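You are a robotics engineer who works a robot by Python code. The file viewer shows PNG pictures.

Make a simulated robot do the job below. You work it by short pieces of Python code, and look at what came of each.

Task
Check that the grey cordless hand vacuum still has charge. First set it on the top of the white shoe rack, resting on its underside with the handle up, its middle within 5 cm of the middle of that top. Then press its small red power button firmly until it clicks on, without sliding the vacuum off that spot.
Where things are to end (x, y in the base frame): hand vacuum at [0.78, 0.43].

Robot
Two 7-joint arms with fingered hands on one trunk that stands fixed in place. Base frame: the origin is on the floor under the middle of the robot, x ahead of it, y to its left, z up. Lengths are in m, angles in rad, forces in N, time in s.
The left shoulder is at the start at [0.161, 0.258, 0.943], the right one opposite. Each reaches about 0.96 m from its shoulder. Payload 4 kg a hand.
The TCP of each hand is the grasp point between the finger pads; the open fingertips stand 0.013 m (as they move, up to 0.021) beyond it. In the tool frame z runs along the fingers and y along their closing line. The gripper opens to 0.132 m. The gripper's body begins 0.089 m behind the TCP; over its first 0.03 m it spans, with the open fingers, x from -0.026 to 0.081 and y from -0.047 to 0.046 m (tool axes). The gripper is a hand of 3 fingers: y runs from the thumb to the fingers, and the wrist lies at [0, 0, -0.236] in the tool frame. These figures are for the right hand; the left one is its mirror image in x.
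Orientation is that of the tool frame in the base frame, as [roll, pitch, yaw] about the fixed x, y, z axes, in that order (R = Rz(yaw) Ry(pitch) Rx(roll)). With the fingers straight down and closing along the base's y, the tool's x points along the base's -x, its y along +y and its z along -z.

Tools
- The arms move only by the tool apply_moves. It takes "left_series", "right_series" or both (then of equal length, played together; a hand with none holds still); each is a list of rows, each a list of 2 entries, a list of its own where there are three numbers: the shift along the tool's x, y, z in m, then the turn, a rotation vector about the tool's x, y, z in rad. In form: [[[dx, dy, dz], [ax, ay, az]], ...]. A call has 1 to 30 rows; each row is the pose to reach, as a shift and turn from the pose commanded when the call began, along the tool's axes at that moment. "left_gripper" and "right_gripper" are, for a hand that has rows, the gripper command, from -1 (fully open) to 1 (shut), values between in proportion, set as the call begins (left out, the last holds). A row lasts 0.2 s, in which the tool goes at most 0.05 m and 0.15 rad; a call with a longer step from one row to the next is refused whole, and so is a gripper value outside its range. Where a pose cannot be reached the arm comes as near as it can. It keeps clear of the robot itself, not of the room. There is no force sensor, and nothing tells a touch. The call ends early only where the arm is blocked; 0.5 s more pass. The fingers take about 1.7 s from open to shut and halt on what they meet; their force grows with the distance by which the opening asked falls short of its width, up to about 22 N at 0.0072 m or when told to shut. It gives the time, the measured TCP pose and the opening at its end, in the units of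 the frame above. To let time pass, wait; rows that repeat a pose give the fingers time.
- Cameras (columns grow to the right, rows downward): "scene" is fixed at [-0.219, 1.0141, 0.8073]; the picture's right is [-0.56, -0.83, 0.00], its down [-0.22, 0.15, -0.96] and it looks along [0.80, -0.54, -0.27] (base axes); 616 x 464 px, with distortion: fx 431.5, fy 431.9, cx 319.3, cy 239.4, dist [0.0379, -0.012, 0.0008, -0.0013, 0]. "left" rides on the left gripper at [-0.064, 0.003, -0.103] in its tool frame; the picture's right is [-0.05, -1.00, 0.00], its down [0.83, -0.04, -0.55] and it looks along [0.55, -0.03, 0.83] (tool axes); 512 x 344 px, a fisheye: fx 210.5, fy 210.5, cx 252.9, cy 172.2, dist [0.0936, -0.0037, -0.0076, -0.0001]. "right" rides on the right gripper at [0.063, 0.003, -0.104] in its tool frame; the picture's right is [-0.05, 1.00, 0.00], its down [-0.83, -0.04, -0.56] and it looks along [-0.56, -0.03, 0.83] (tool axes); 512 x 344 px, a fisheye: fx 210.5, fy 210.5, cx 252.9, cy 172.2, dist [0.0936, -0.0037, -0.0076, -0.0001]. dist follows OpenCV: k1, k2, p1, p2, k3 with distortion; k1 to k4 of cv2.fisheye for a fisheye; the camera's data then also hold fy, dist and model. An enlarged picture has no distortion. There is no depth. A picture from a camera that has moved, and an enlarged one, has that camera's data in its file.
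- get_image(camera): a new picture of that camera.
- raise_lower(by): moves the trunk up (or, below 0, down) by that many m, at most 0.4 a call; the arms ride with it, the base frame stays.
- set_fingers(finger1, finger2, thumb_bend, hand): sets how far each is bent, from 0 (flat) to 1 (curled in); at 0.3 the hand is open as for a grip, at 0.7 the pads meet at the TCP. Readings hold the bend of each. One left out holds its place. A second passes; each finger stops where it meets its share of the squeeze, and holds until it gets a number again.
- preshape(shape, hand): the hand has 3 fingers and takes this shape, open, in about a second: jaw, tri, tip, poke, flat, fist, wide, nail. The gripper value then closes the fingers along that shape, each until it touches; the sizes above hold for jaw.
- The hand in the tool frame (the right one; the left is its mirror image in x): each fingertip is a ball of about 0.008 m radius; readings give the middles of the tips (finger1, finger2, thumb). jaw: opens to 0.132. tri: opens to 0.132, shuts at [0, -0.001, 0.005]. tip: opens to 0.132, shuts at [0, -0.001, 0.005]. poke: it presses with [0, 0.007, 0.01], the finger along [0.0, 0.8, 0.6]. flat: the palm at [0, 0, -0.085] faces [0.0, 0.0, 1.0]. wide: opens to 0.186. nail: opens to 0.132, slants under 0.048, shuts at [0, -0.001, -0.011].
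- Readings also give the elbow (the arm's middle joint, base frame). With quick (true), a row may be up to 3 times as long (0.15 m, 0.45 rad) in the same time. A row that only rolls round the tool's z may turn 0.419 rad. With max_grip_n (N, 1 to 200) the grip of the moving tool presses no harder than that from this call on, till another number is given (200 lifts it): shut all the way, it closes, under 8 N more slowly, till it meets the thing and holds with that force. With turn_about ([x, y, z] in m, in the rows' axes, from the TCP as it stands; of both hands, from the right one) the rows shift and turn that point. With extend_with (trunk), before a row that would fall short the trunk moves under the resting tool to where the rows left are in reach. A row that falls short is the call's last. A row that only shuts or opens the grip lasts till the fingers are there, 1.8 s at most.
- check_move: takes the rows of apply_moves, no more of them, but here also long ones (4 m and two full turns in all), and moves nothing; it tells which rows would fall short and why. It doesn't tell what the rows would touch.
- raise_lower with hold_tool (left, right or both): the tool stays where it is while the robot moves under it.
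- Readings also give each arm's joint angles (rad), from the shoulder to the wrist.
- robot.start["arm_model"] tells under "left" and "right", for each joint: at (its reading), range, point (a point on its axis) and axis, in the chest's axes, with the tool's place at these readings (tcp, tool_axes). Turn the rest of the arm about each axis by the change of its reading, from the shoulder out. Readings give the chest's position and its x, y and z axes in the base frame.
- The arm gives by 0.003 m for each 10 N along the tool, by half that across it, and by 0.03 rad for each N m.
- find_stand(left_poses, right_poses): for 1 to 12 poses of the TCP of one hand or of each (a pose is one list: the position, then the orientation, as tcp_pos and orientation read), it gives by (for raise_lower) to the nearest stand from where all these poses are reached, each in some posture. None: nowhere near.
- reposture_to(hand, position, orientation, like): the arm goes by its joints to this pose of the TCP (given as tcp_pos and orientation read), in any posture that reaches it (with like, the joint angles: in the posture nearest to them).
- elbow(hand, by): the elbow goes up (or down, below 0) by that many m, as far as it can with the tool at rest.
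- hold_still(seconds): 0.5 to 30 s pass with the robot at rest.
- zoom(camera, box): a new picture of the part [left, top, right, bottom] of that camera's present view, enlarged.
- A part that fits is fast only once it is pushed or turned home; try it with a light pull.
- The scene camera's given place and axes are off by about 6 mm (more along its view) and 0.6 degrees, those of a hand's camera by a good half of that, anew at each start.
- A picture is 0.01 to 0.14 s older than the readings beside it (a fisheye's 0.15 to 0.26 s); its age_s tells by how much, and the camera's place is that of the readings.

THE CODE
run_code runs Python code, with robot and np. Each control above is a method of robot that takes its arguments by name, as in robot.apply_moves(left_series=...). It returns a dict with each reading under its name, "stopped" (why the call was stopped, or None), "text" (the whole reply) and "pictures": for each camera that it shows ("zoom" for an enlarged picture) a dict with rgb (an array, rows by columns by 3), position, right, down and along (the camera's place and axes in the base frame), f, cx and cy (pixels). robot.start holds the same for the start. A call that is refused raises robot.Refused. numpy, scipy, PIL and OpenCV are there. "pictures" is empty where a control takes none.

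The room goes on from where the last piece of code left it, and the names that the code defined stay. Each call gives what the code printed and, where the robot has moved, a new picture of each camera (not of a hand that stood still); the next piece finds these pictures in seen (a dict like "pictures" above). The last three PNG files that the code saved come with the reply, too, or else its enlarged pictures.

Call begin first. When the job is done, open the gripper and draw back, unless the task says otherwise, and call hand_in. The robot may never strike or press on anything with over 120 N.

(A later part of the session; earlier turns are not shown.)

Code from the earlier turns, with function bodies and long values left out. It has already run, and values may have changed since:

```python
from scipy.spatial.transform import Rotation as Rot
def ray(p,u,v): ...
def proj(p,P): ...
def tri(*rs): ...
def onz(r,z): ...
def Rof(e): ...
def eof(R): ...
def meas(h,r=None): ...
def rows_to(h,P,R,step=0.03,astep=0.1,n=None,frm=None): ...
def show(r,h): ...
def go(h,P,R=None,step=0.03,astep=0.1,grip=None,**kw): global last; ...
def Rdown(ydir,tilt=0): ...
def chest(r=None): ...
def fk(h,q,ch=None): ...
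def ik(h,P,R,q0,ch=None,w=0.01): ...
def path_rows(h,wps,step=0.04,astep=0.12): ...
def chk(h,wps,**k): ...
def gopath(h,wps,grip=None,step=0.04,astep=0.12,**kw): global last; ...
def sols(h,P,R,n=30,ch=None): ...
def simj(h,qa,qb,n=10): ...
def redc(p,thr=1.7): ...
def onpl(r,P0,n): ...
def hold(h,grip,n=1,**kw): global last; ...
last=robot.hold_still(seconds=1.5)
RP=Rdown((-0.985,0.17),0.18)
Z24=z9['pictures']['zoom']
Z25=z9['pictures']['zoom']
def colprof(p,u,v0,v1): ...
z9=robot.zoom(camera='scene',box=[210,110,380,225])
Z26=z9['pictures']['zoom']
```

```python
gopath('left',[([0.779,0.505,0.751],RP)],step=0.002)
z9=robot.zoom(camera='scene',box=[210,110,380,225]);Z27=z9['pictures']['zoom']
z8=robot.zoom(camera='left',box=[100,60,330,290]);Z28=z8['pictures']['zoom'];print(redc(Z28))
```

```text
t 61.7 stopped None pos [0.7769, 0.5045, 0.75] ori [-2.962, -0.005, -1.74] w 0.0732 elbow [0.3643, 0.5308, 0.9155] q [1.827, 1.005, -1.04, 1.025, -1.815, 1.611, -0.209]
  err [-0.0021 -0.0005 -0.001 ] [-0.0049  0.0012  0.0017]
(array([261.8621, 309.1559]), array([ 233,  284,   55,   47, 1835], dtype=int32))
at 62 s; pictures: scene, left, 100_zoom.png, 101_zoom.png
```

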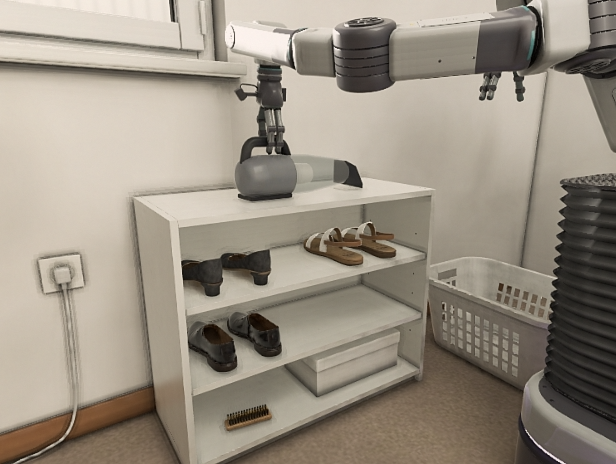

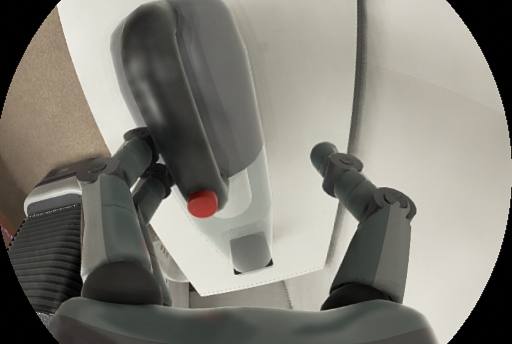

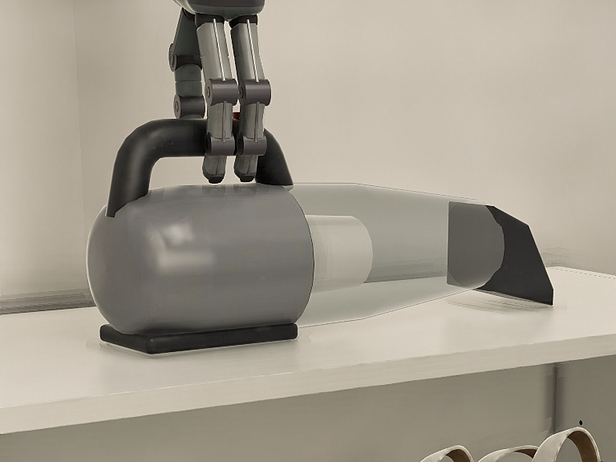

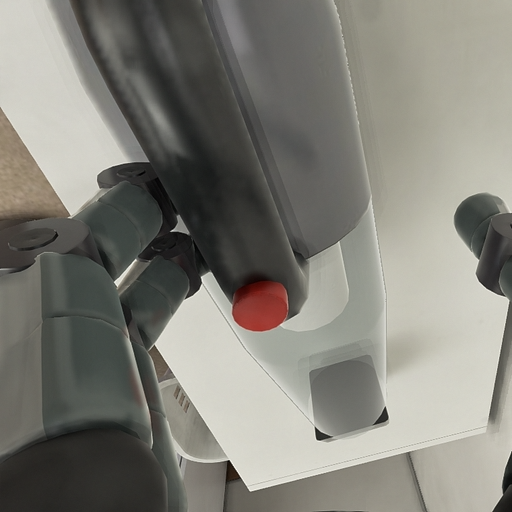

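```python
z9=robot.zoom(camera='scene',box=[225,130,325,205]);Z29=z9['pictures']['zoom']
for uv in[(101,341),(150,354),(297,340),(553,305),(480,291)]: print(uv,onz(ray(Z27,*uv),0.616))
P,R=meas('left');print(P,Z28['position'])
for z in (0.76,0.767,0.775):print('btn',onz(ray(Z28,261,305),z))
L=seen['left']
print('nozzle',onz(ray(Z28,317,440),0.616),onz(ray(Z28,388,420),0.616))
print('rack corners',onz(ray(Z28,250,490),0.616),onz(ray(Z28,488,430),0.616))
for t in last['left_fingertips']: w=P+R@np.array(t);print(t,w,proj(Z27,w))
ri=robot.zoom(camera='right',box=[380,160,480,260])
```

```text
(101, 341) [0.791  0.5815 0.616 ]
(150, 354) [0.7268 0.5746 0.616 ]
(297, 340) [0.7182 0.4663 0.616 ]
(553, 305) [0.7422 0.216  0.616 ]
(480, 291) [0.8364 0.2178 0.616 ]
[0.7769 0.5045 0.75  ] [0.7683 0.5707 0.8525]
btn [0.7458 0.4895 0.76  ]
btn [0.7475 0.4956 0.767 ]
btn [0.7495 0.5027 0.775 ]
nozzle [0.7198 0.138  0.616 ] [0.8069 0.1443 0.616 ]
rack corners [0.6188 0.0586 0.616 ] [0.9416 0.0608 0.616 ]
[-0.0115, 0.0452, 0.005] [0.7359 0.5231 0.7369] [207.1638 165.2284]
[0.0121, 0.0444, 0.0062] [0.7329 0.4997 0.736 ] [240.3448 165.5635]
[-0.0002, -0.0448, 0.004] [0.8211 0.4972 0.7541] [183.8037 132.9036]
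at 62 s; pictures: 103_zoom.png, 104_zoom.png
```

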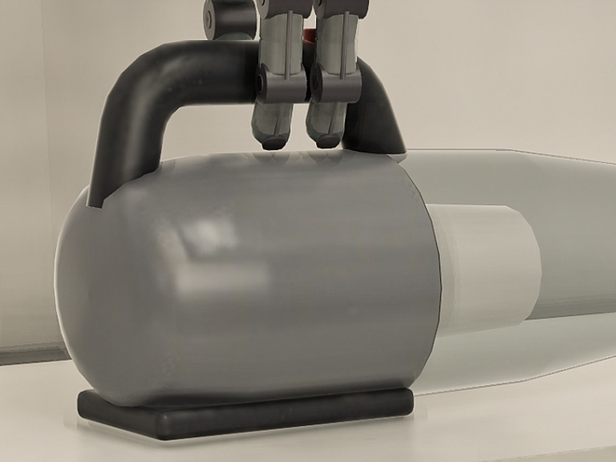

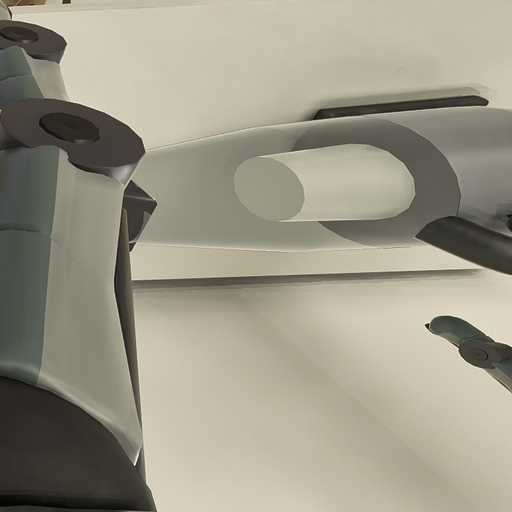

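```python
gopath('left',[([0.750,0.505,0.754],RP)],step=0.005)
z8=robot.zoom(camera='left',box=[140,60,370,290]);Z30=z8['pictures']['zoom'];print(redc(Z30))
z9=robot.zoom(camera='scene',box=[210,110,380,225]);Z31=z9['pictures']['zoom']
```

```text
t 63.4 stopped None pos [0.7498, 0.5053, 0.7528] ori [-2.962, -0.005, -1.74] w 0.0725 elbow [0.3394, 0.5468, 0.9126] q [1.785, 1.098, -1.028, 1.166, -1.777, 1.618, -0.159]
  err [-0.0002  0.0003 -0.0012] [-0.0049  0.0012  0.0017]
(array([254.8533, 285.3328]), array([ 225,  258,   57,   51, 1929], dtype=int32))
at 63 s; pictures: scene, left, 106_zoom.png, 107_zoom.png
```

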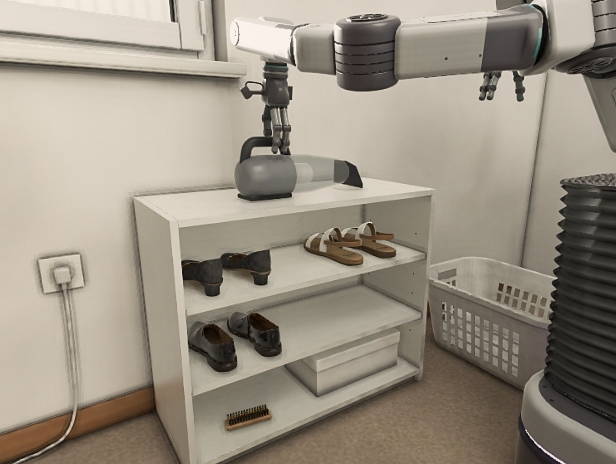

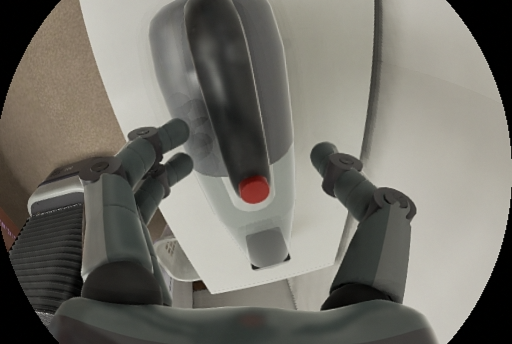

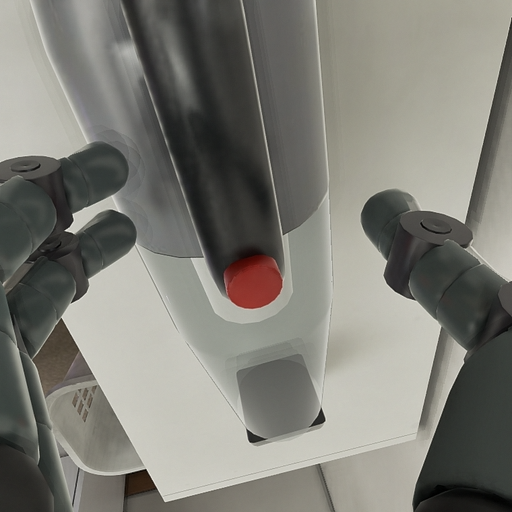

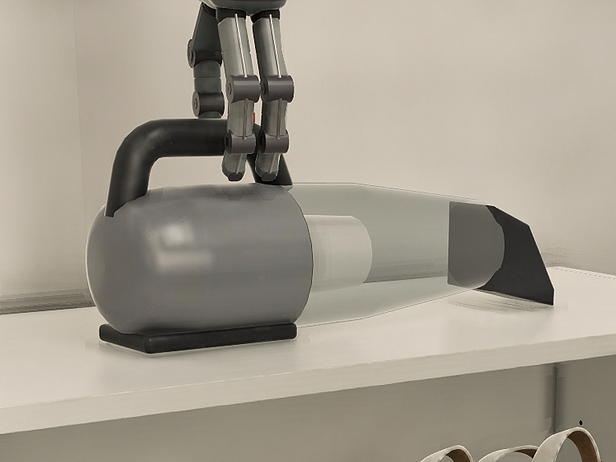

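```python
gopath('left',[([0.742,0.505,0.80],RP),([0.74,0.47,0.90],RP)],step=0.015,grip=-0.3)
z8=robot.zoom(camera='left',box=[130,0,390,260]);Z32=z8['pictures']['zoom'];print(redc(Z32))
z9=robot.zoom(camera='scene',box=[210,110,380,225]);Z33=z9['pictures']['zoom'];print(redc(Z33))
print(tri(ray(Z28,*redc(Z28)[0]),ray(Z30,*redc(Z30)[0]),ray(Z32,*redc(Z32)[0])))
```

```text
t 66.1 stopped None pos [0.7394, 0.4689, 0.8996] ori [-2.962, -0.005, -1.74] w 0.0833 elbow [0.3684, 0.531, 0.9613] q [2.04, 1.0, -0.977, 1.136, -1.826, 1.906, -0.101]
  err [-0.0006 -0.0011 -0.0004] [-0.0049  0.0012  0.0017]
(array([213.1274, 213.0021]), array([202, 201,  23,  25, 471], dtype=int32))
(array([245.9884, 116.3699]), array([233, 112,  22,  11, 173], dtype=int32))
(array([0.7477, 0.4927, 0.7662]), [0.0007, 0.0007, 0.0013])
at 66 s; pictures: scene, left, 110_zoom.png, 111_zoom.png
```

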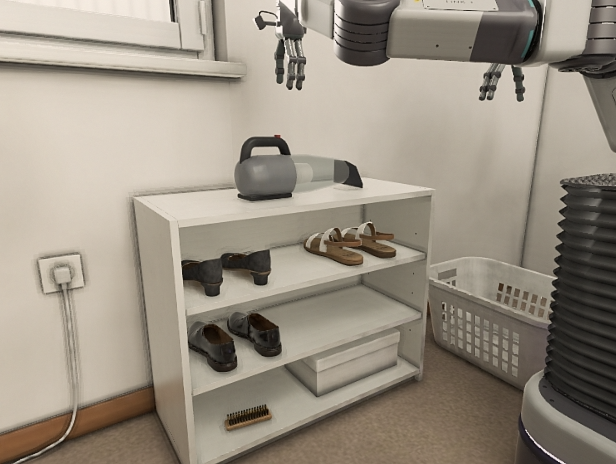

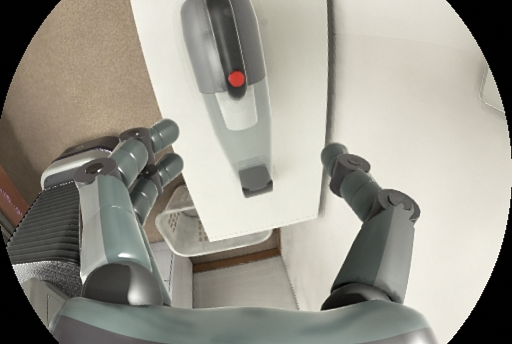

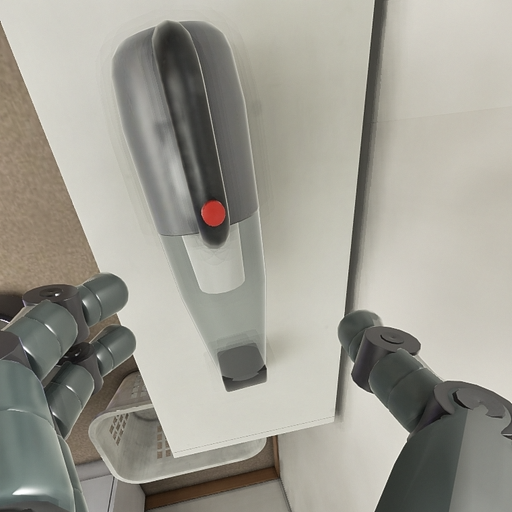

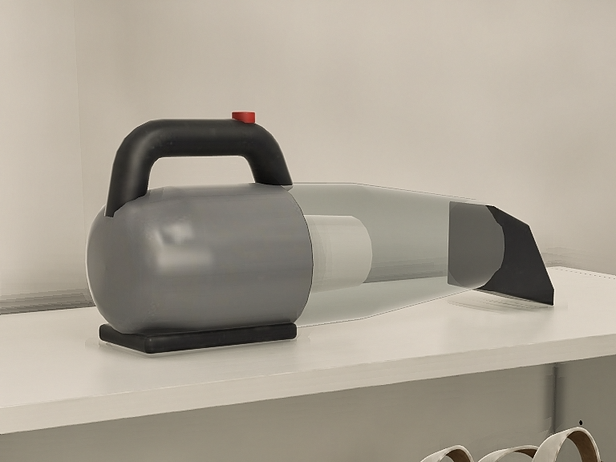

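```python
print('rack',onz(ray(Z32,173,457),0.616),onz(ray(Z32,335,422),0.616),onz(ray(Z32,40,125),0.616),onz(ray(Z32,368,60),0.616))
print('body sides',onz(ray(Z32,160,234),0.678),onz(ray(Z32,258,208),0.678))
print('rear sides',onz(ray(Z32,112,70),0.678),onz(ray(Z32,232,55),0.678),'rear',onz(ray(Z32,165,20),0.69))
print('nozzle top',tri(ray(Z32,226,390),ray(Z30,250,442)),tri(ray(Z32,266,381),ray(Z30,325,422)))
print('handle',(onz(ray(Z32,158,80),0.751)+onz(ray(Z32,200,70),0.751))/2,(onz(ray(Z32,190,180),0.751)+onz(ray(Z32,220,172),0.751))/2)
print('btn',tri(ray(Z32,213,213),ray(Z33,243.5,113)))
```

```text
rack [0.6142 0.049  0.616 ] [0.9439 0.0455 0.616 ] [0.6116 0.5649 0.616 ] [0.9376 0.5816 0.616 ]
body sides [0.701  0.4656 0.678 ] [0.8017 0.4748 0.678 ]
rear sides [0.6963 0.5863 0.678 ] [0.7894 0.5867 0.678 ] rear [0.742  0.6063 0.69  ]
nozzle top (array([0.7352, 0.2415, 0.673 ]), [0.002, 0.002]) (array([0.7989, 0.2405, 0.6705]), [0.0015, 0.0015])
handle [0.7422 0.5688 0.751 ] [0.7485 0.5145 0.751 ]
btn (array([0.7476, 0.4909, 0.7696]), [0.0024, 0.0024])
at 66 s; pictures: none, as the robot has not moved
```

```python
R2=Rdown((-0.997,-0.07),0.03)
wp=[([0.746,0.505,0.81],R2),([0.7475,0.505,0.7525],R2)]
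t=chk('left',wp)
if t.startswith('every'):
    gopath('left',wp[:1],step=0.015,astep=0.05,grip=0.0)
    gopath('left',wp[1:],step=0.008)
z8=robot.zoom(camera='left',box=[140,60,370,290]);Z34=z8['pictures']['zoom'];print(redc(Z34))
z9=robot.zoom(camera='scene',box=[210,110,380,225]);Z35=z9['pictures']['zoom']
bt=tri(ray(Z28,*redc(Z28)[0]),ray(Z30,*redc(Z30)[0]),ray(Z32,*redc(Z32)[0]),ray(Z34,*redc(Z34)[0]));P,R=meas('left');print(bt,R.T@(bt[0]-P))
```

```text
5 every row is in reach
t 68.0 stopped None pos [0.7469, 0.5047, 0.8097] ori [-3.112, 0.0, -1.496] w 0.0654 elbow [0.3761, 0.52, 0.9377] q [1.944, 0.97, -1.033, 0.998, -1.881, 1.871, 0.031]
  err [ 0.0009 -0.0003 -0.0003] [-0.      0.0004  0.0047]
t 70.0 stopped None pos [0.7485, 0.5028, 0.7535] ori [-3.108, 0.001, -1.499] w 0.0654 elbow [0.3674, 0.5273, 0.9175] q [1.868, 0.997, -1.084, 1.028, -1.836, 1.759, 0.047]
  err [ 0.001  -0.0022  0.001 ] [ 0.0013 -0.0035  0.0017]
(array([248.0224, 286.3067]), array([ 220,  265,   56,   45, 2005], dtype=int32))
(array([0.7476, 0.4926, 0.7661]), [0.0006, 0.0006, 0.0014, 0.0003]) [ 0.0101  0.0012 -0.0127]
at 70 s; pictures: scene, left, 116_zoom.png, 117_zoom.png
```

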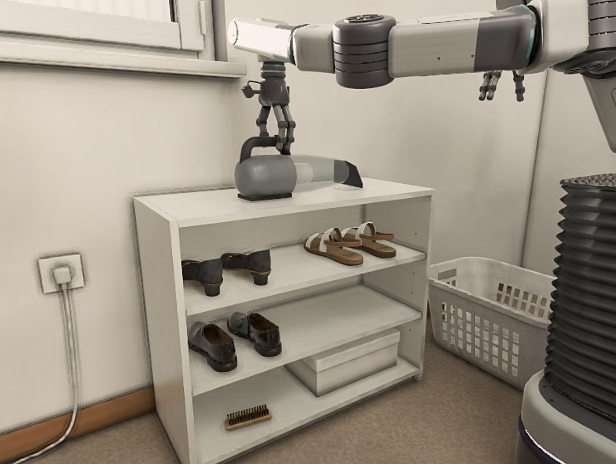

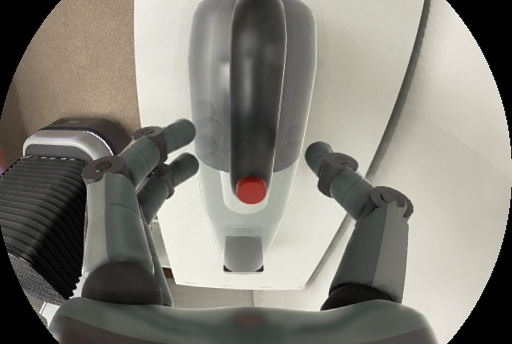

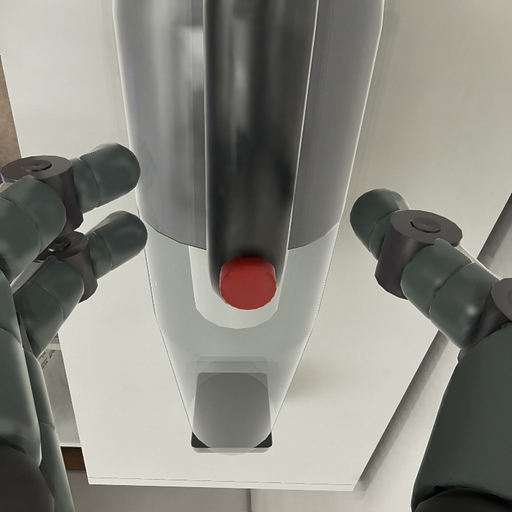

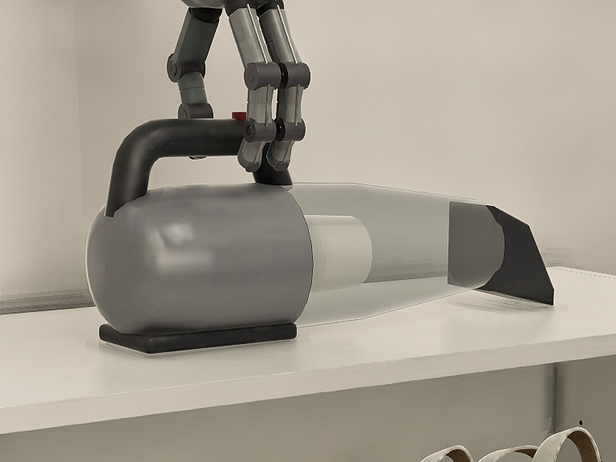

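```python
gopath('left',[([0.7468,0.509,0.750],R2)],step=0.003)
hold('left',0.745,6)
z8=robot.zoom(camera='left',box=[140,60,370,290]);Z36=z8['pictures']['zoom'];print(redc(Z36))
z9=robot.zoom(camera='scene',box=[210,110,380,225]);Z37=z9['pictures']['zoom']
```

```text
t 70.7 stopped None pos [0.7458, 0.5081, 0.7509] ori [-3.111, 0.001, -1.497] w 0.0654 elbow [0.3662, 0.5296, 0.9191] q [1.862, 1.002, -1.084, 1.026, -1.834, 1.754, 0.04]
  err [-0.001  -0.0009  0.0009] [ 0.001  -0.0005  0.0037]
t 74.2 stopped None pos [0.7458, 0.5083, 0.7508] ori [-3.109, 0.0, -1.498] w 0.0171 elbow [0.3676, 0.5293, 0.9168] q [1.862, 1.004, -1.084, 1.026, -1.834, 1.754, 0.04]
[0.65, 0.64, 0.65] [[-0.0117, 0.0171, 0.0056], [0.0117, 0.017, 0.0053], [-0.0011, -0.0166, 0.0043]]
(array([243.2661, 304.6634]), array([ 215,  284,   56,   43, 1860], dtype=int32))
at 74 s; pictures: scene, left, 121_zoom.png, 122_zoom.png
```

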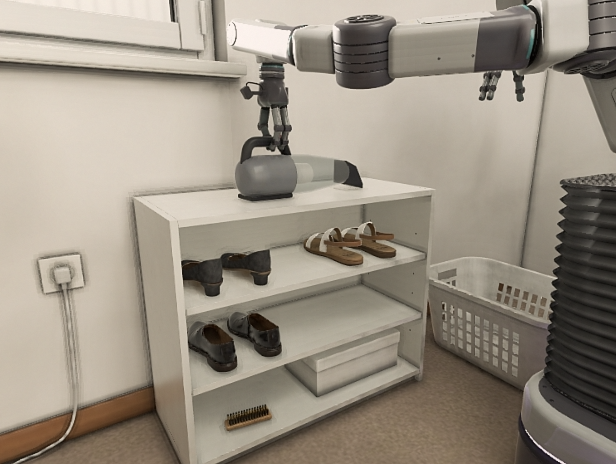

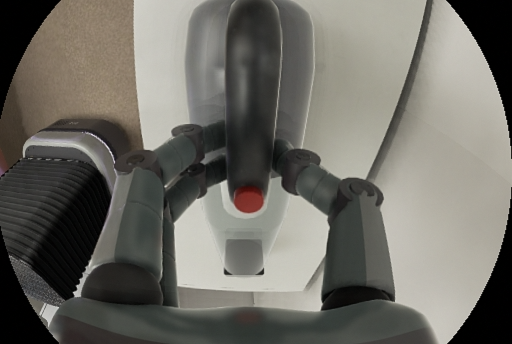

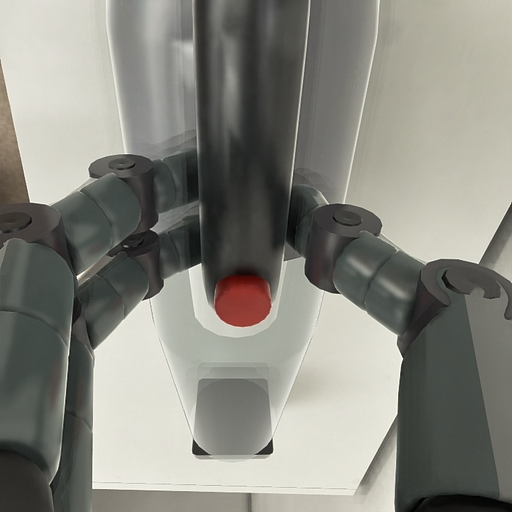

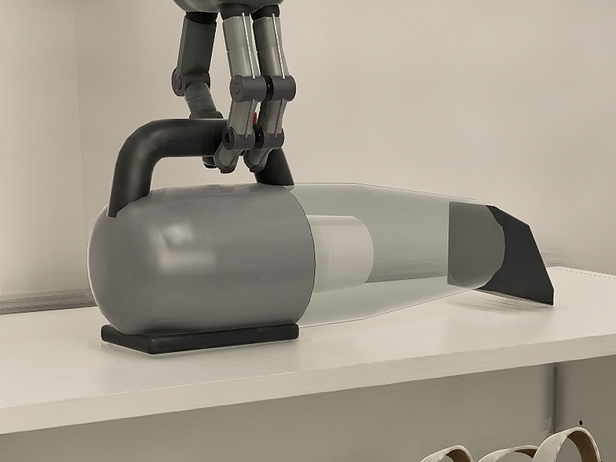

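```python
hold('left',0.86,4)
gopath('left',[([0.7468,0.509,0.755],R2)],step=0.002)
print(last['left_bend'],last['left_fingertips'])
z8=robot.zoom(camera='left',box=[140,60,370,290]);Z38=z8['pictures']['zoom'];print(redc(Z38))
z9=robot.zoom(camera='scene',box=[210,110,380,225]);Z39=z9['pictures']['zoom']
print(colprof(Z37,170,340,360),colprof(Z39,170,340,360))
```

```text
t 75.7 stopped None pos [0.7467, 0.5086, 0.7476] ori [-3.113, 0.001, -1.498] w 0.015 elbow [0.3676, 0.5293, 0.9168] q [1.861, 1.004, -1.084, 1.028, -1.834, 1.754, 0.042]
[0.67, 0.66, 0.66] [[-0.0118, 0.014, 0.0045], [0.0123, 0.014, 0.0053], [0.0006, -0.0124, 0.0011]]
t 76.8 stopped None pos [0.7472, 0.5082, 0.7512] ori [-3.112, 0.002, -1.499] w 0.0131 elbow [0.3677, 0.5271, 0.9191] q [1.868, 1.004, -1.082, 1.028, -1.836, 1.759, 0.042]
  err [ 0.0004 -0.0008 -0.0038] [0.002  0.0005 0.0017]
[0.67, 0.66, 0.67] [[-0.0121, 0.014, 0.0045], [0.012, 0.015, 0.0047], [0.0009, -0.0136, 0.0035]]
(array([239.8746, 311.4213]), array([ 211,  291,   57,   41, 1754], dtype=int32))
[ 51  47  42  41  39  37  36  36  38  36  33  22  73 156 136 129 122 134
 147 158] [ 41  44  41  41  29  43 168 188 172 173 169 167 163 157 148 143 142 144
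 159 173]
at 77 s; pictures: scene, left, 126_zoom.png, 127_zoom.png
```

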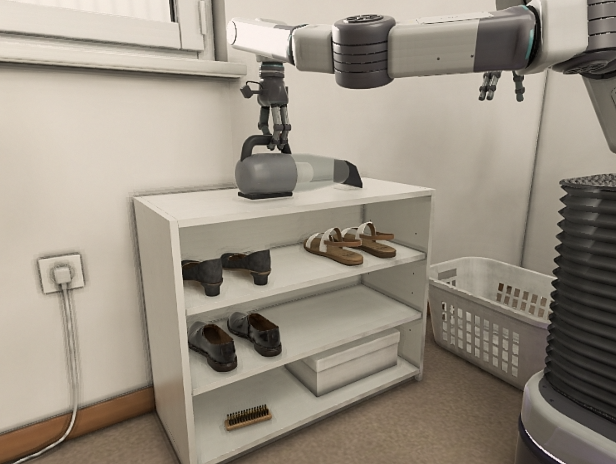

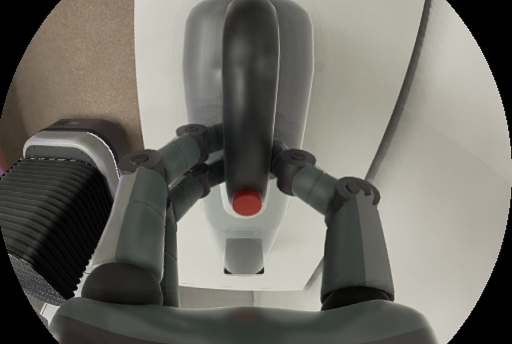

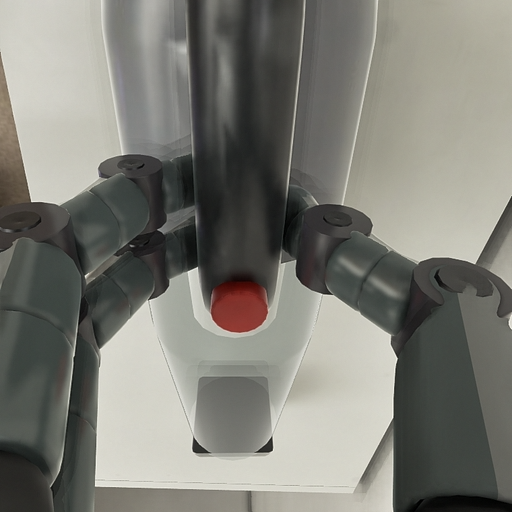

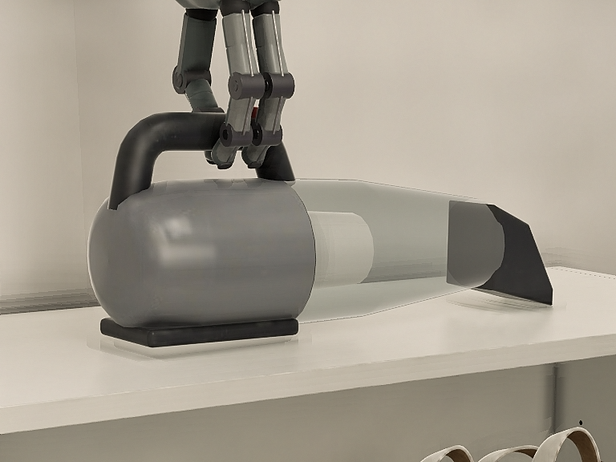

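```python
R3=Rot.from_rotvec([0,0,-0.10]).as_matrix()@R2
gopath('left',[([0.7468,0.509,0.757],R2),([0.779,0.510,0.757],R3),([0.779,0.510,0.7465],R3)],step=0.003)
print(last['left_bend'],last['left_fingertips'])
z8=robot.zoom(camera='left',box=[140,60,370,290]);Z40=z8['pictures']['zoom'];print(redc(Z40))
z9=robot.zoom(camera='scene',box=[210,110,380,225]);Z41=z9['pictures']['zoom']
```

```text
t 80.3 stopped None pos [0.7791, 0.5095, 0.7495] ori [-3.114, 0.0, -1.595] w 0.0131 elbow [0.3951, 0.5039, 0.9243] q [1.915, 0.887, -1.1, 0.831, -1.883, 1.74, -0.133]
  err [ 0.0001 -0.0005  0.003 ] [0.0001 0.0024 0.0057]
[0.67, 0.66, 0.67] [[-0.0121, 0.014, 0.0045], [0.012, 0.015, 0.0047], [0.0009, -0.0136, 0.0035]]
(array([239.7052, 312.1875]), array([ 211,  292,   57,   40, 1696], dtype=int32))
at 80 s; pictures: scene, left, 130_zoom.png, 131_zoom.png
```

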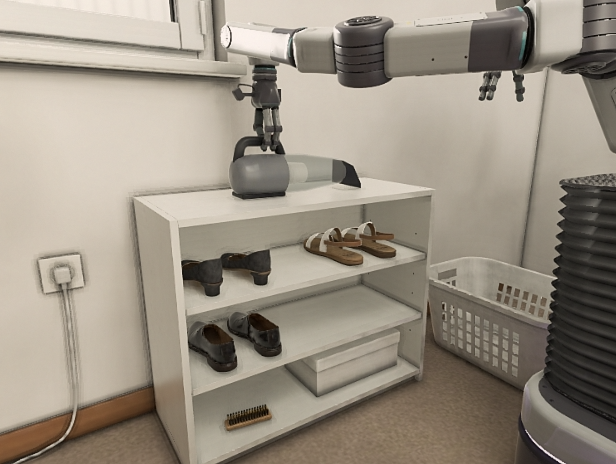

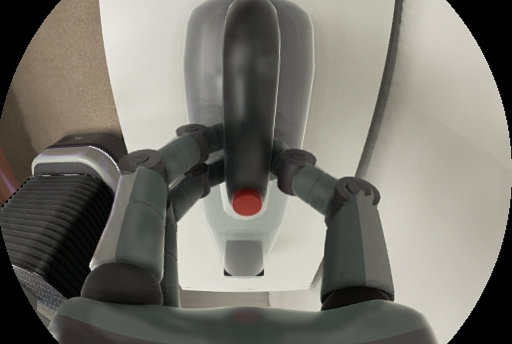

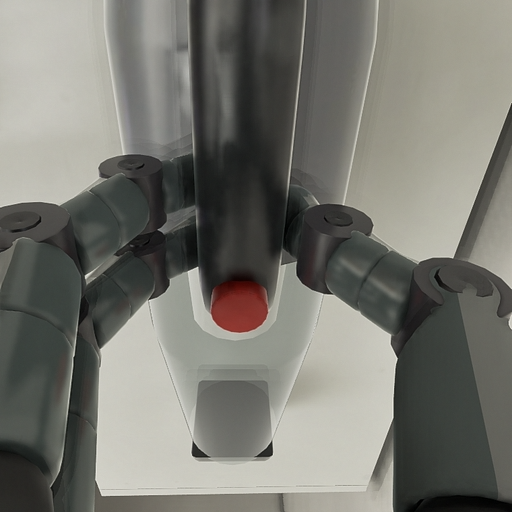

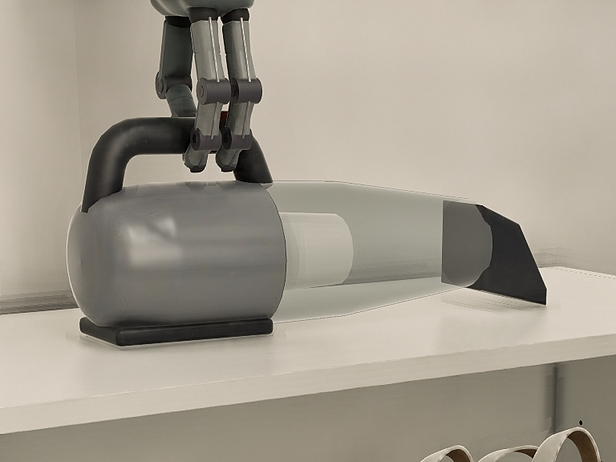

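```python
hold('left',0.7,3)
hold('left',0.0,4)
gopath('left',[([0.778,0.510,0.80],R3)],step=0.008)
z8=robot.zoom(camera='left',box=[140,30,370,260]);Z42=z8['pictures']['zoom'];print(redc(Z42))
R4=Rdown((-1,0),0.18)
gopath('left',[([0.77,0.47,0.89],R4)],step=0.02,astep=0.04,grip=-0.3)
z8=robot.zoom(camera='left',box=[130,0,390,260]);Z43=z8['pictures']['zoom'];print(redc(Z43))
z9=robot.zoom(camera='scene',box=[210,110,380,225]);Z44=z9['pictures']['zoom'];print(redc(Z44))
print(tri(ray(Z42,*redc(Z42)[0]),ray(Z43,*redc(Z43)[0])),tri(ray(Z42,*redc(Z42)[0]),ray(Z43,*redc(Z43)[0]),ray(Z44,*redc(Z44)[0])))
```

```text
t 81.7 stopped None pos [0.7797, 0.5103, 0.7465] ori [-3.115, -0.001, -1.603] w 0.0199 elbow [0.3972, 0.5027, 0.9254] q [1.913, 0.887, -1.101, 0.827, -1.881, 1.738, -0.143]
[0.65, 0.64, 0.64] [[-0.012, 0.017, 0.005], [0.0124, 0.0175, 0.0051], [-0.0001, -0.0183, 0.0045]]
t 83.3 stopped None pos [0.7796, 0.5104, 0.7467] ori [-3.115, -0.001, -1.603] w 0.0657 elbow [0.3935, 0.5052, 0.9284] q [1.913, 0.887, -1.101, 0.827, -1.881, 1.738, -0.143]
[0.5, 0.5, 0.5] [[-0.0124, 0.0417, 0.0049], [0.012, 0.0411, 0.0056], [0.0, -0.0415, 0.0036]]
t 85.3 stopped None pos [0.7762, 0.5092, 0.8003] ori [-3.115, -0.001, -1.603] w 0.0657 elbow [0.4015, 0.498, 0.9485] q [2.009, 0.866, -1.1, 0.796, -1.902, 1.826, -0.159]
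  err [-0.0018 -0.0008  0.0003] [-0.0009  0.0034 -0.0023]
(array([242.8181, 293.4842]), array([ 224,  278,   39,   34, 1105], dtype=int32))
t 87.1 stopped None pos [0.7701, 0.4686, 0.8908] ori [-2.963, 0.004, -1.572] w 0.0838 elbow [0.3858, 0.5145, 0.9661] q [2.082, 0.929, -1.04, 1.03, -1.874, 1.866, 0.03]
  err [ 0.0001 -0.0014  0.0008] [ 0.004   0.0014 -0.0012]
(array([218.4939, 212.004 ]), array([207, 200,  24,  26, 494], dtype=int32))
(array([224.2711, 115.006 ]), array([212, 111,  22,  10, 166], dtype=int32))
(array([0.7766, 0.4987, 0.7721]), [0.0002, 0.0002]) (array([0.7757, 0.4942, 0.7668]), [0.0017, 0.004, 0.0055])
at 87 s; pictures: scene, left, 136_zoom.png, 138_zoom.png, 139_zoom.png
```

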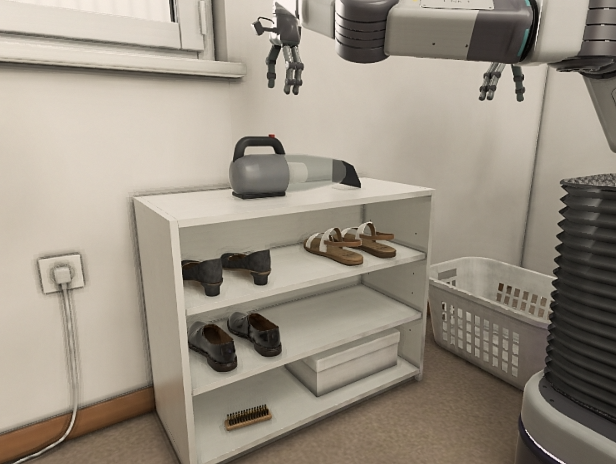

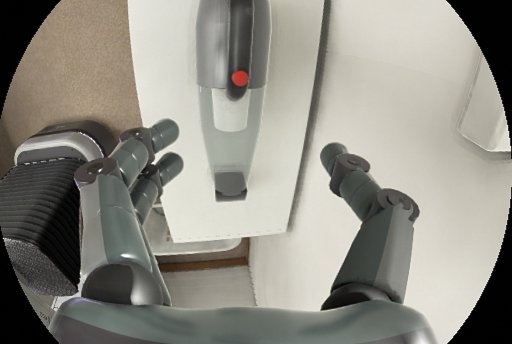

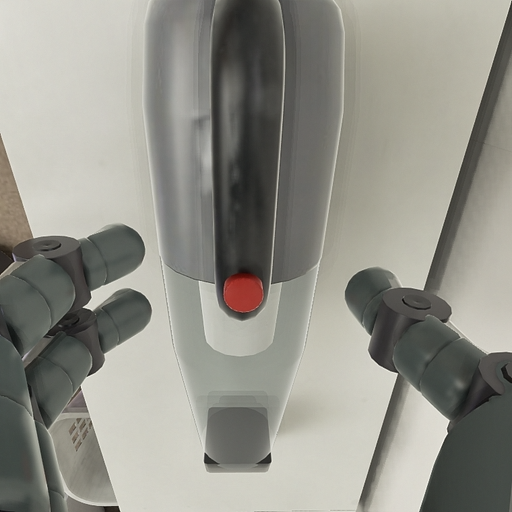

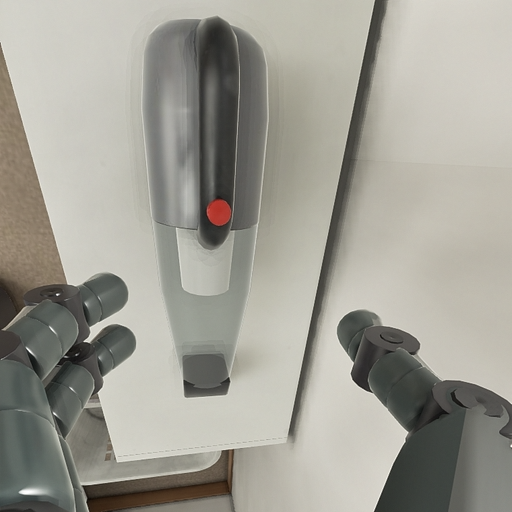

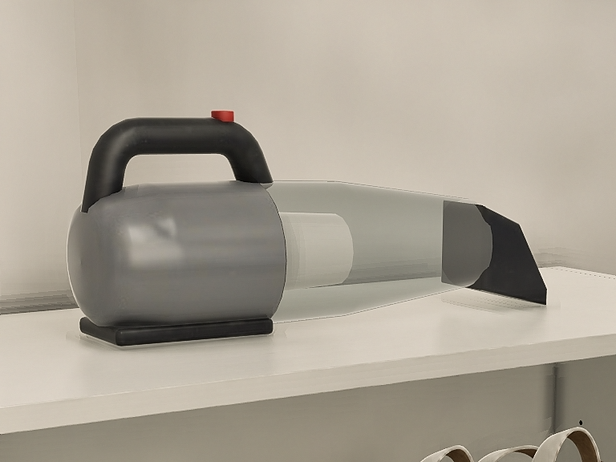

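```python
print('rear',onz(ray(Z43,205,18),0.69),'nozzle',onz(ray(Z43,206,396),0.672),'rack',onz(ray(Z43,116,462),0.616),onz(ray(Z43,288,443),0.616))
r=robot.preshape(shape='poke',hand='left');last=r;print(r['text'])
z9=robot.zoom(camera='scene',box=[220,0,360,150]);Z45=z9['pictures']['zoom']
```

```text
rear [0.7756 0.6095 0.69  ] nozzle [0.7749 0.2463 0.672 ] rack [0.6153 0.0557 0.616 ] [0.9428 0.0541 0.616 ]
time: 88.7
left_tcp_pos: [0.7703, 0.4681, 0.8906]
left_orientation: [-2.963, 0.004, -1.572]
left_width: 0.0
left_shape: poke
left_bend: [0.73, 0.73, 1.0]
left_fingertips: [[-0.0118, 0.0146, -0.0188], [0.0115, 0.0154, -0.0181], [-0.0003, 0.0268, -0.0128]]
left_joint angles: [2.082, 0.927, -1.04, 1.03, -1.874, 1.866, 0.03]
left_elbow: [0.3868, 0.5121, 0.9658]
right_tcp_pos: [0.5198, -0.071, 0.871]
right_orientation: [-3.138, -0.002, 3.141]
right_width: 0.1319
right_shape: jaw
right_bend: [0.3, 0.3, 0.3]
right_fingertips: [[0.013, 0.0743, 0.0042], [-0.0124, 0.0742, 0.0051], [-0.0005, -0.0745, 0.0044]]
right_joint angles: [2.311, 0.646, -1.314, 2.206, 1.983, -1.772, 0.056]
right_elbow: [0.4398, -0.4377, 1.026]
trunk travel left (down, up): [-0.025, 0.437]
chest position: [0.1318, 0.0005, 0.961]
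chest axes: [[0.883, -0.0006, -0.4694], [0.0, 1.0, -0.0012], [0.4694, 0.0011, 0.883]]
at 89 s; pictures: scene, left, 142_zoom.png
```

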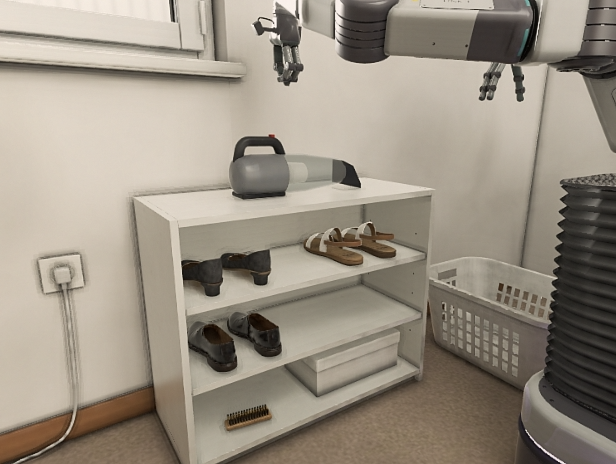

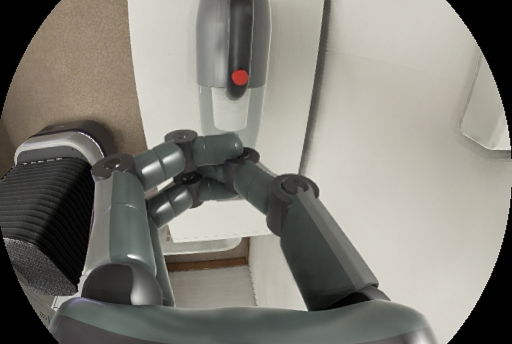

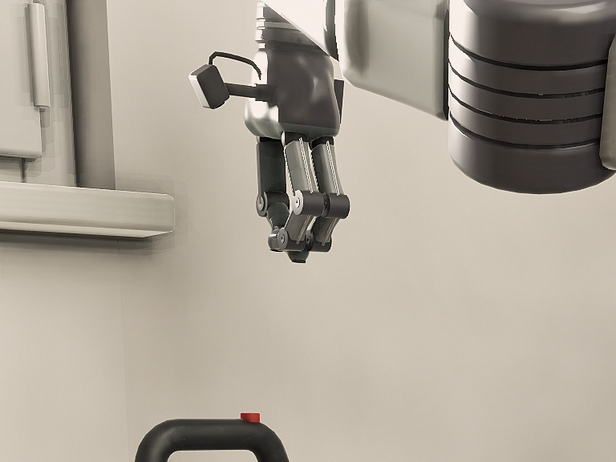

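```python
r=robot.hold_still(seconds=2);last=r;print(r['left_shape'],r['left_bend'],r['left_fingertips'],r['left_width'])
z9=robot.zoom(camera='scene',box=[240,20,340,95]);Z45=z9['pictures']['zoom']
z8=robot.zoom(camera='left',box=[130,60,370,300]);Z46=z8['pictures']['zoom']
P,R=meas('left')
for t in last['left_fingertips']+[[0,0.007,0.01]]: w=P+R@np.array(t);print(t,w,proj(Z45,w),proj(Z46,w))
```

```text
poke [0.73, 0.73, 1.0] [[-0.0118, 0.0163, -0.0203], [0.0119, 0.0156, -0.0197], [-0.0001, 0.0269, -0.0163]] 0.0
[-0.0118, 0.0163, -0.0203] [0.7507 0.4799 0.9077] [234.5423 337.9257] [205.2871 219.6427]
[0.0119, 0.0156, -0.0197] [0.7514 0.4562 0.9072] [286.788  342.8765] [210.6167 285.4451]
[-0.0001, 0.0269, -0.0163] [0.7409 0.4682 0.9019] [273.5477 353.6535] [172.1269 245.1207]
[0, 0.007, 0.01] [0.7652 0.4682 0.8795] [244.656  418.1168] [244.1688 204.8162]
at 91 s; pictures: scene, 145_zoom.png, 146_zoom.png
```

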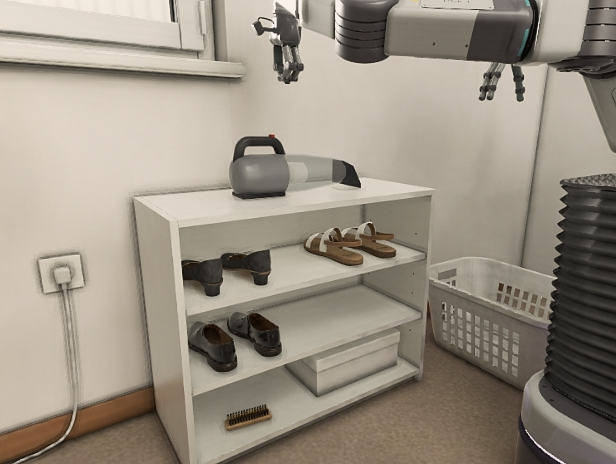

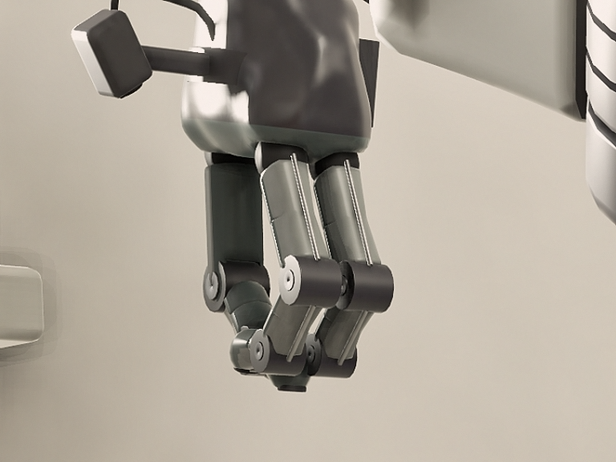

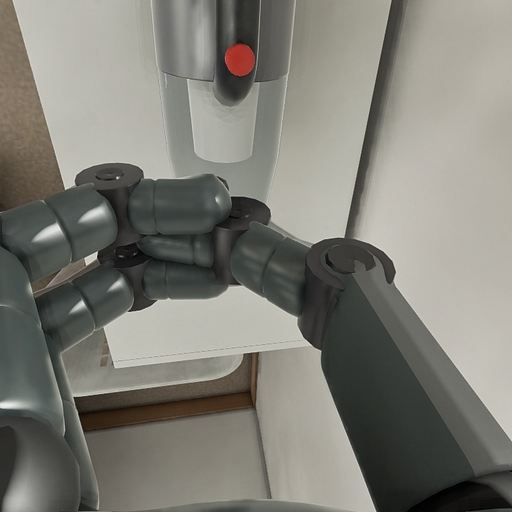

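```python
r=robot.preshape(shape='jaw',hand='left');r=robot.hold_still(seconds=1);last=r;print(r['left_shape'],r['left_bend'],r['left_fingertips'],r['left_width'])
r=robot.preshape(shape='flat',hand='left');r=robot.hold_still(seconds=1);last=r;print(r['left_shape'],r['left_bend'],r['left_fingertips'],r['left_width'])
z9=robot.zoom(camera='scene',box=[240,20,340,110]);Z45=z9['pictures']['zoom']
z8=robot.zoom(camera='left',box=[130,60,370,300]);Z46=z8['pictures']['zoom']
```

```text
jaw [0.3, 0.3, 0.27] [[-0.012, 0.074, 0.0046], [0.0117, 0.074, 0.0049], [0.0003, -0.0764, 0.0041]] 0.1319
flat [0.54, 0.56, 0.16] [[-0.0115, 0.0266, 0.0158], [0.0121, 0.0249, 0.0166], [-0.0002, 0.024, 0.0007]] 0.0
at 95 s; pictures: scene, 152_zoom.png, 153_zoom.png
```

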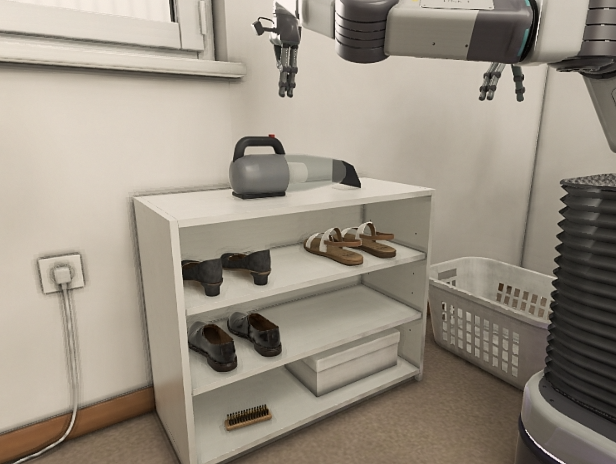

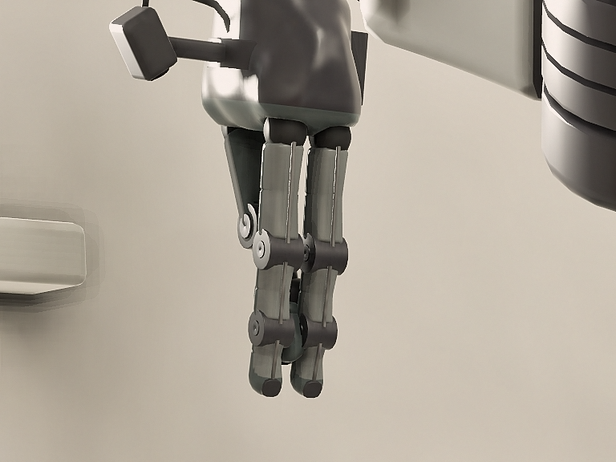

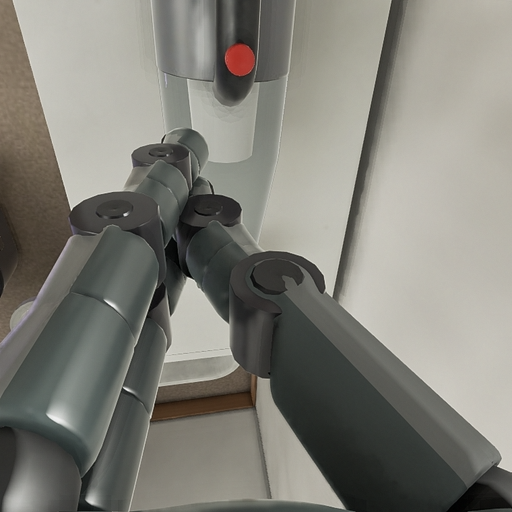

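```python
r=robot.preshape(shape='poke',hand='left');print(r['left_shape'],r['left_bend'],r['left_fingertips'],r['left_width'])
r=robot.hold_still(seconds=1.5);last=r;print(r['left_shape'],r['left_bend'],r['left_fingertips'],r['left_width'])
z9=robot.zoom(camera='scene',box=[240,20,340,110]);Z45=z9['pictures']['zoom']
z8=robot.zoom(camera='left',box=[130,60,370,300]);Z46=z8['pictures']['zoom']
```

```text
poke [0.73, 0.74, 1.0] [[-0.0126, 0.0157, -0.0182], [0.0114, 0.0141, -0.0174], [0.0003, 0.0276, -0.0137]] 0.0
poke [0.73, 0.74, 1.0] [[-0.0124, 0.0163, -0.0197], [0.0114, 0.0144, -0.0188], [0.0006, 0.0288, -0.0165]] 0.0
at 97 s; pictures: scene, 157_zoom.png, 158_zoom.png
```

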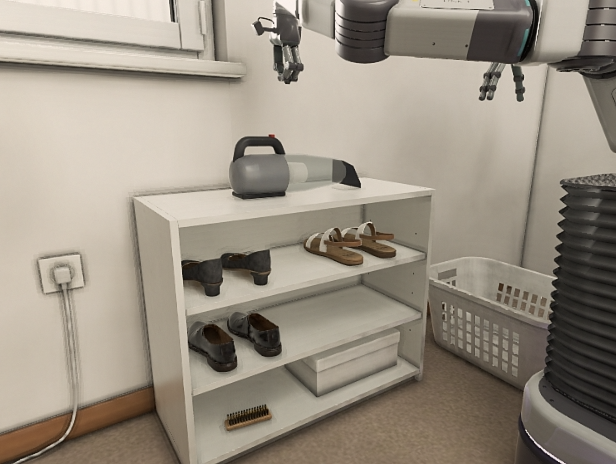

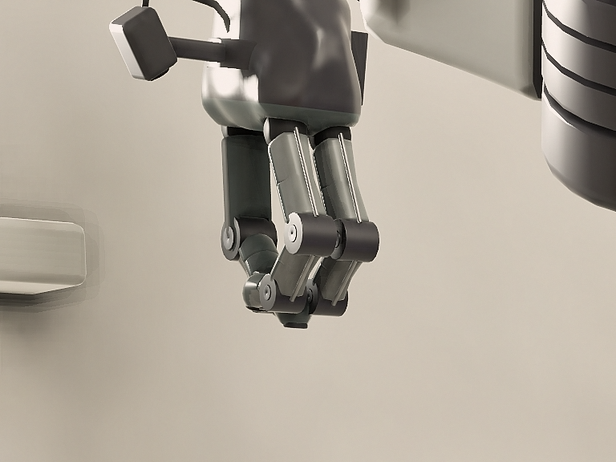

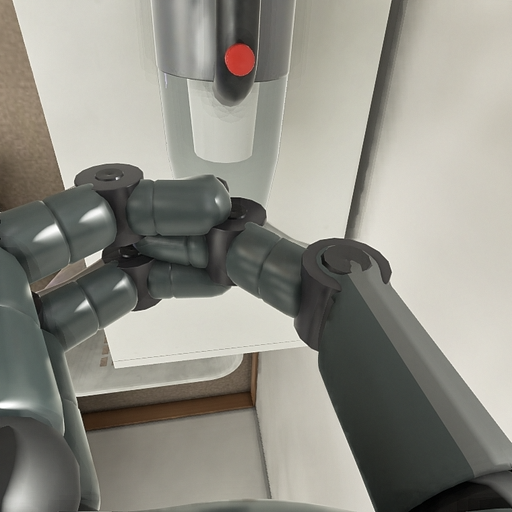

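```python
r=robot.preshape(shape='jaw',hand='left')
r=robot.preshape(shape='flat',hand='left');r=robot.hold_still(seconds=0.5)
r=robot.set_fingers(finger2=0.3,thumb_bend=0.3,hand='left');print(r['left_shape'],r['left_bend'],r['left_fingertips'],r['left_width'])
r=robot.hold_still(seconds=1.0);last=r;print(r['left_shape'],r['left_bend'],r['left_fingertips'],r['left_width'])
z9=robot.zoom(camera='scene',box=[240,20,340,110]);Z45=z9['pictures']['zoom']
z8=robot.zoom(camera='left',box=[130,60,370,300]);Z46=z8['pictures']['zoom']
P,R=meas('left')
for t in last['left_fingertips']: w=P+R@np.array(t);print(t,w,proj(Z45,w),proj(Z46,w))
```

```text
fingers [0.64, 0.31, 0.3] [[-0.0119, 0.0098, 0.0141], [0.0114, 0.0728, 0.0048], [0.0003, -0.06, 0.0109]] 0.0555
fingers [0.64, 0.3, 0.31] [[-0.0119, 0.0098, 0.0141], [0.012, 0.0734, 0.005], [0.0004, -0.0771, 0.0022]] 0.0736
[-0.0119, 0.0098, 0.0141] [0.7622 0.4804 0.8733] [235.5852 362.2145] [239.9258 169.1821]
[0.012, 0.0734, 0.005] [0.6979 0.4566 0.8709] [350.1508 362.3722] [ 55.2164 234.4912]
[0.0004, -0.0771, 0.0022] [0.8456 0.4679 0.9004] [176.2706 314.4512] [495.2043 230.0567]
at 102 s; pictures: scene, left, 165_zoom.png, 166_zoom.png
```

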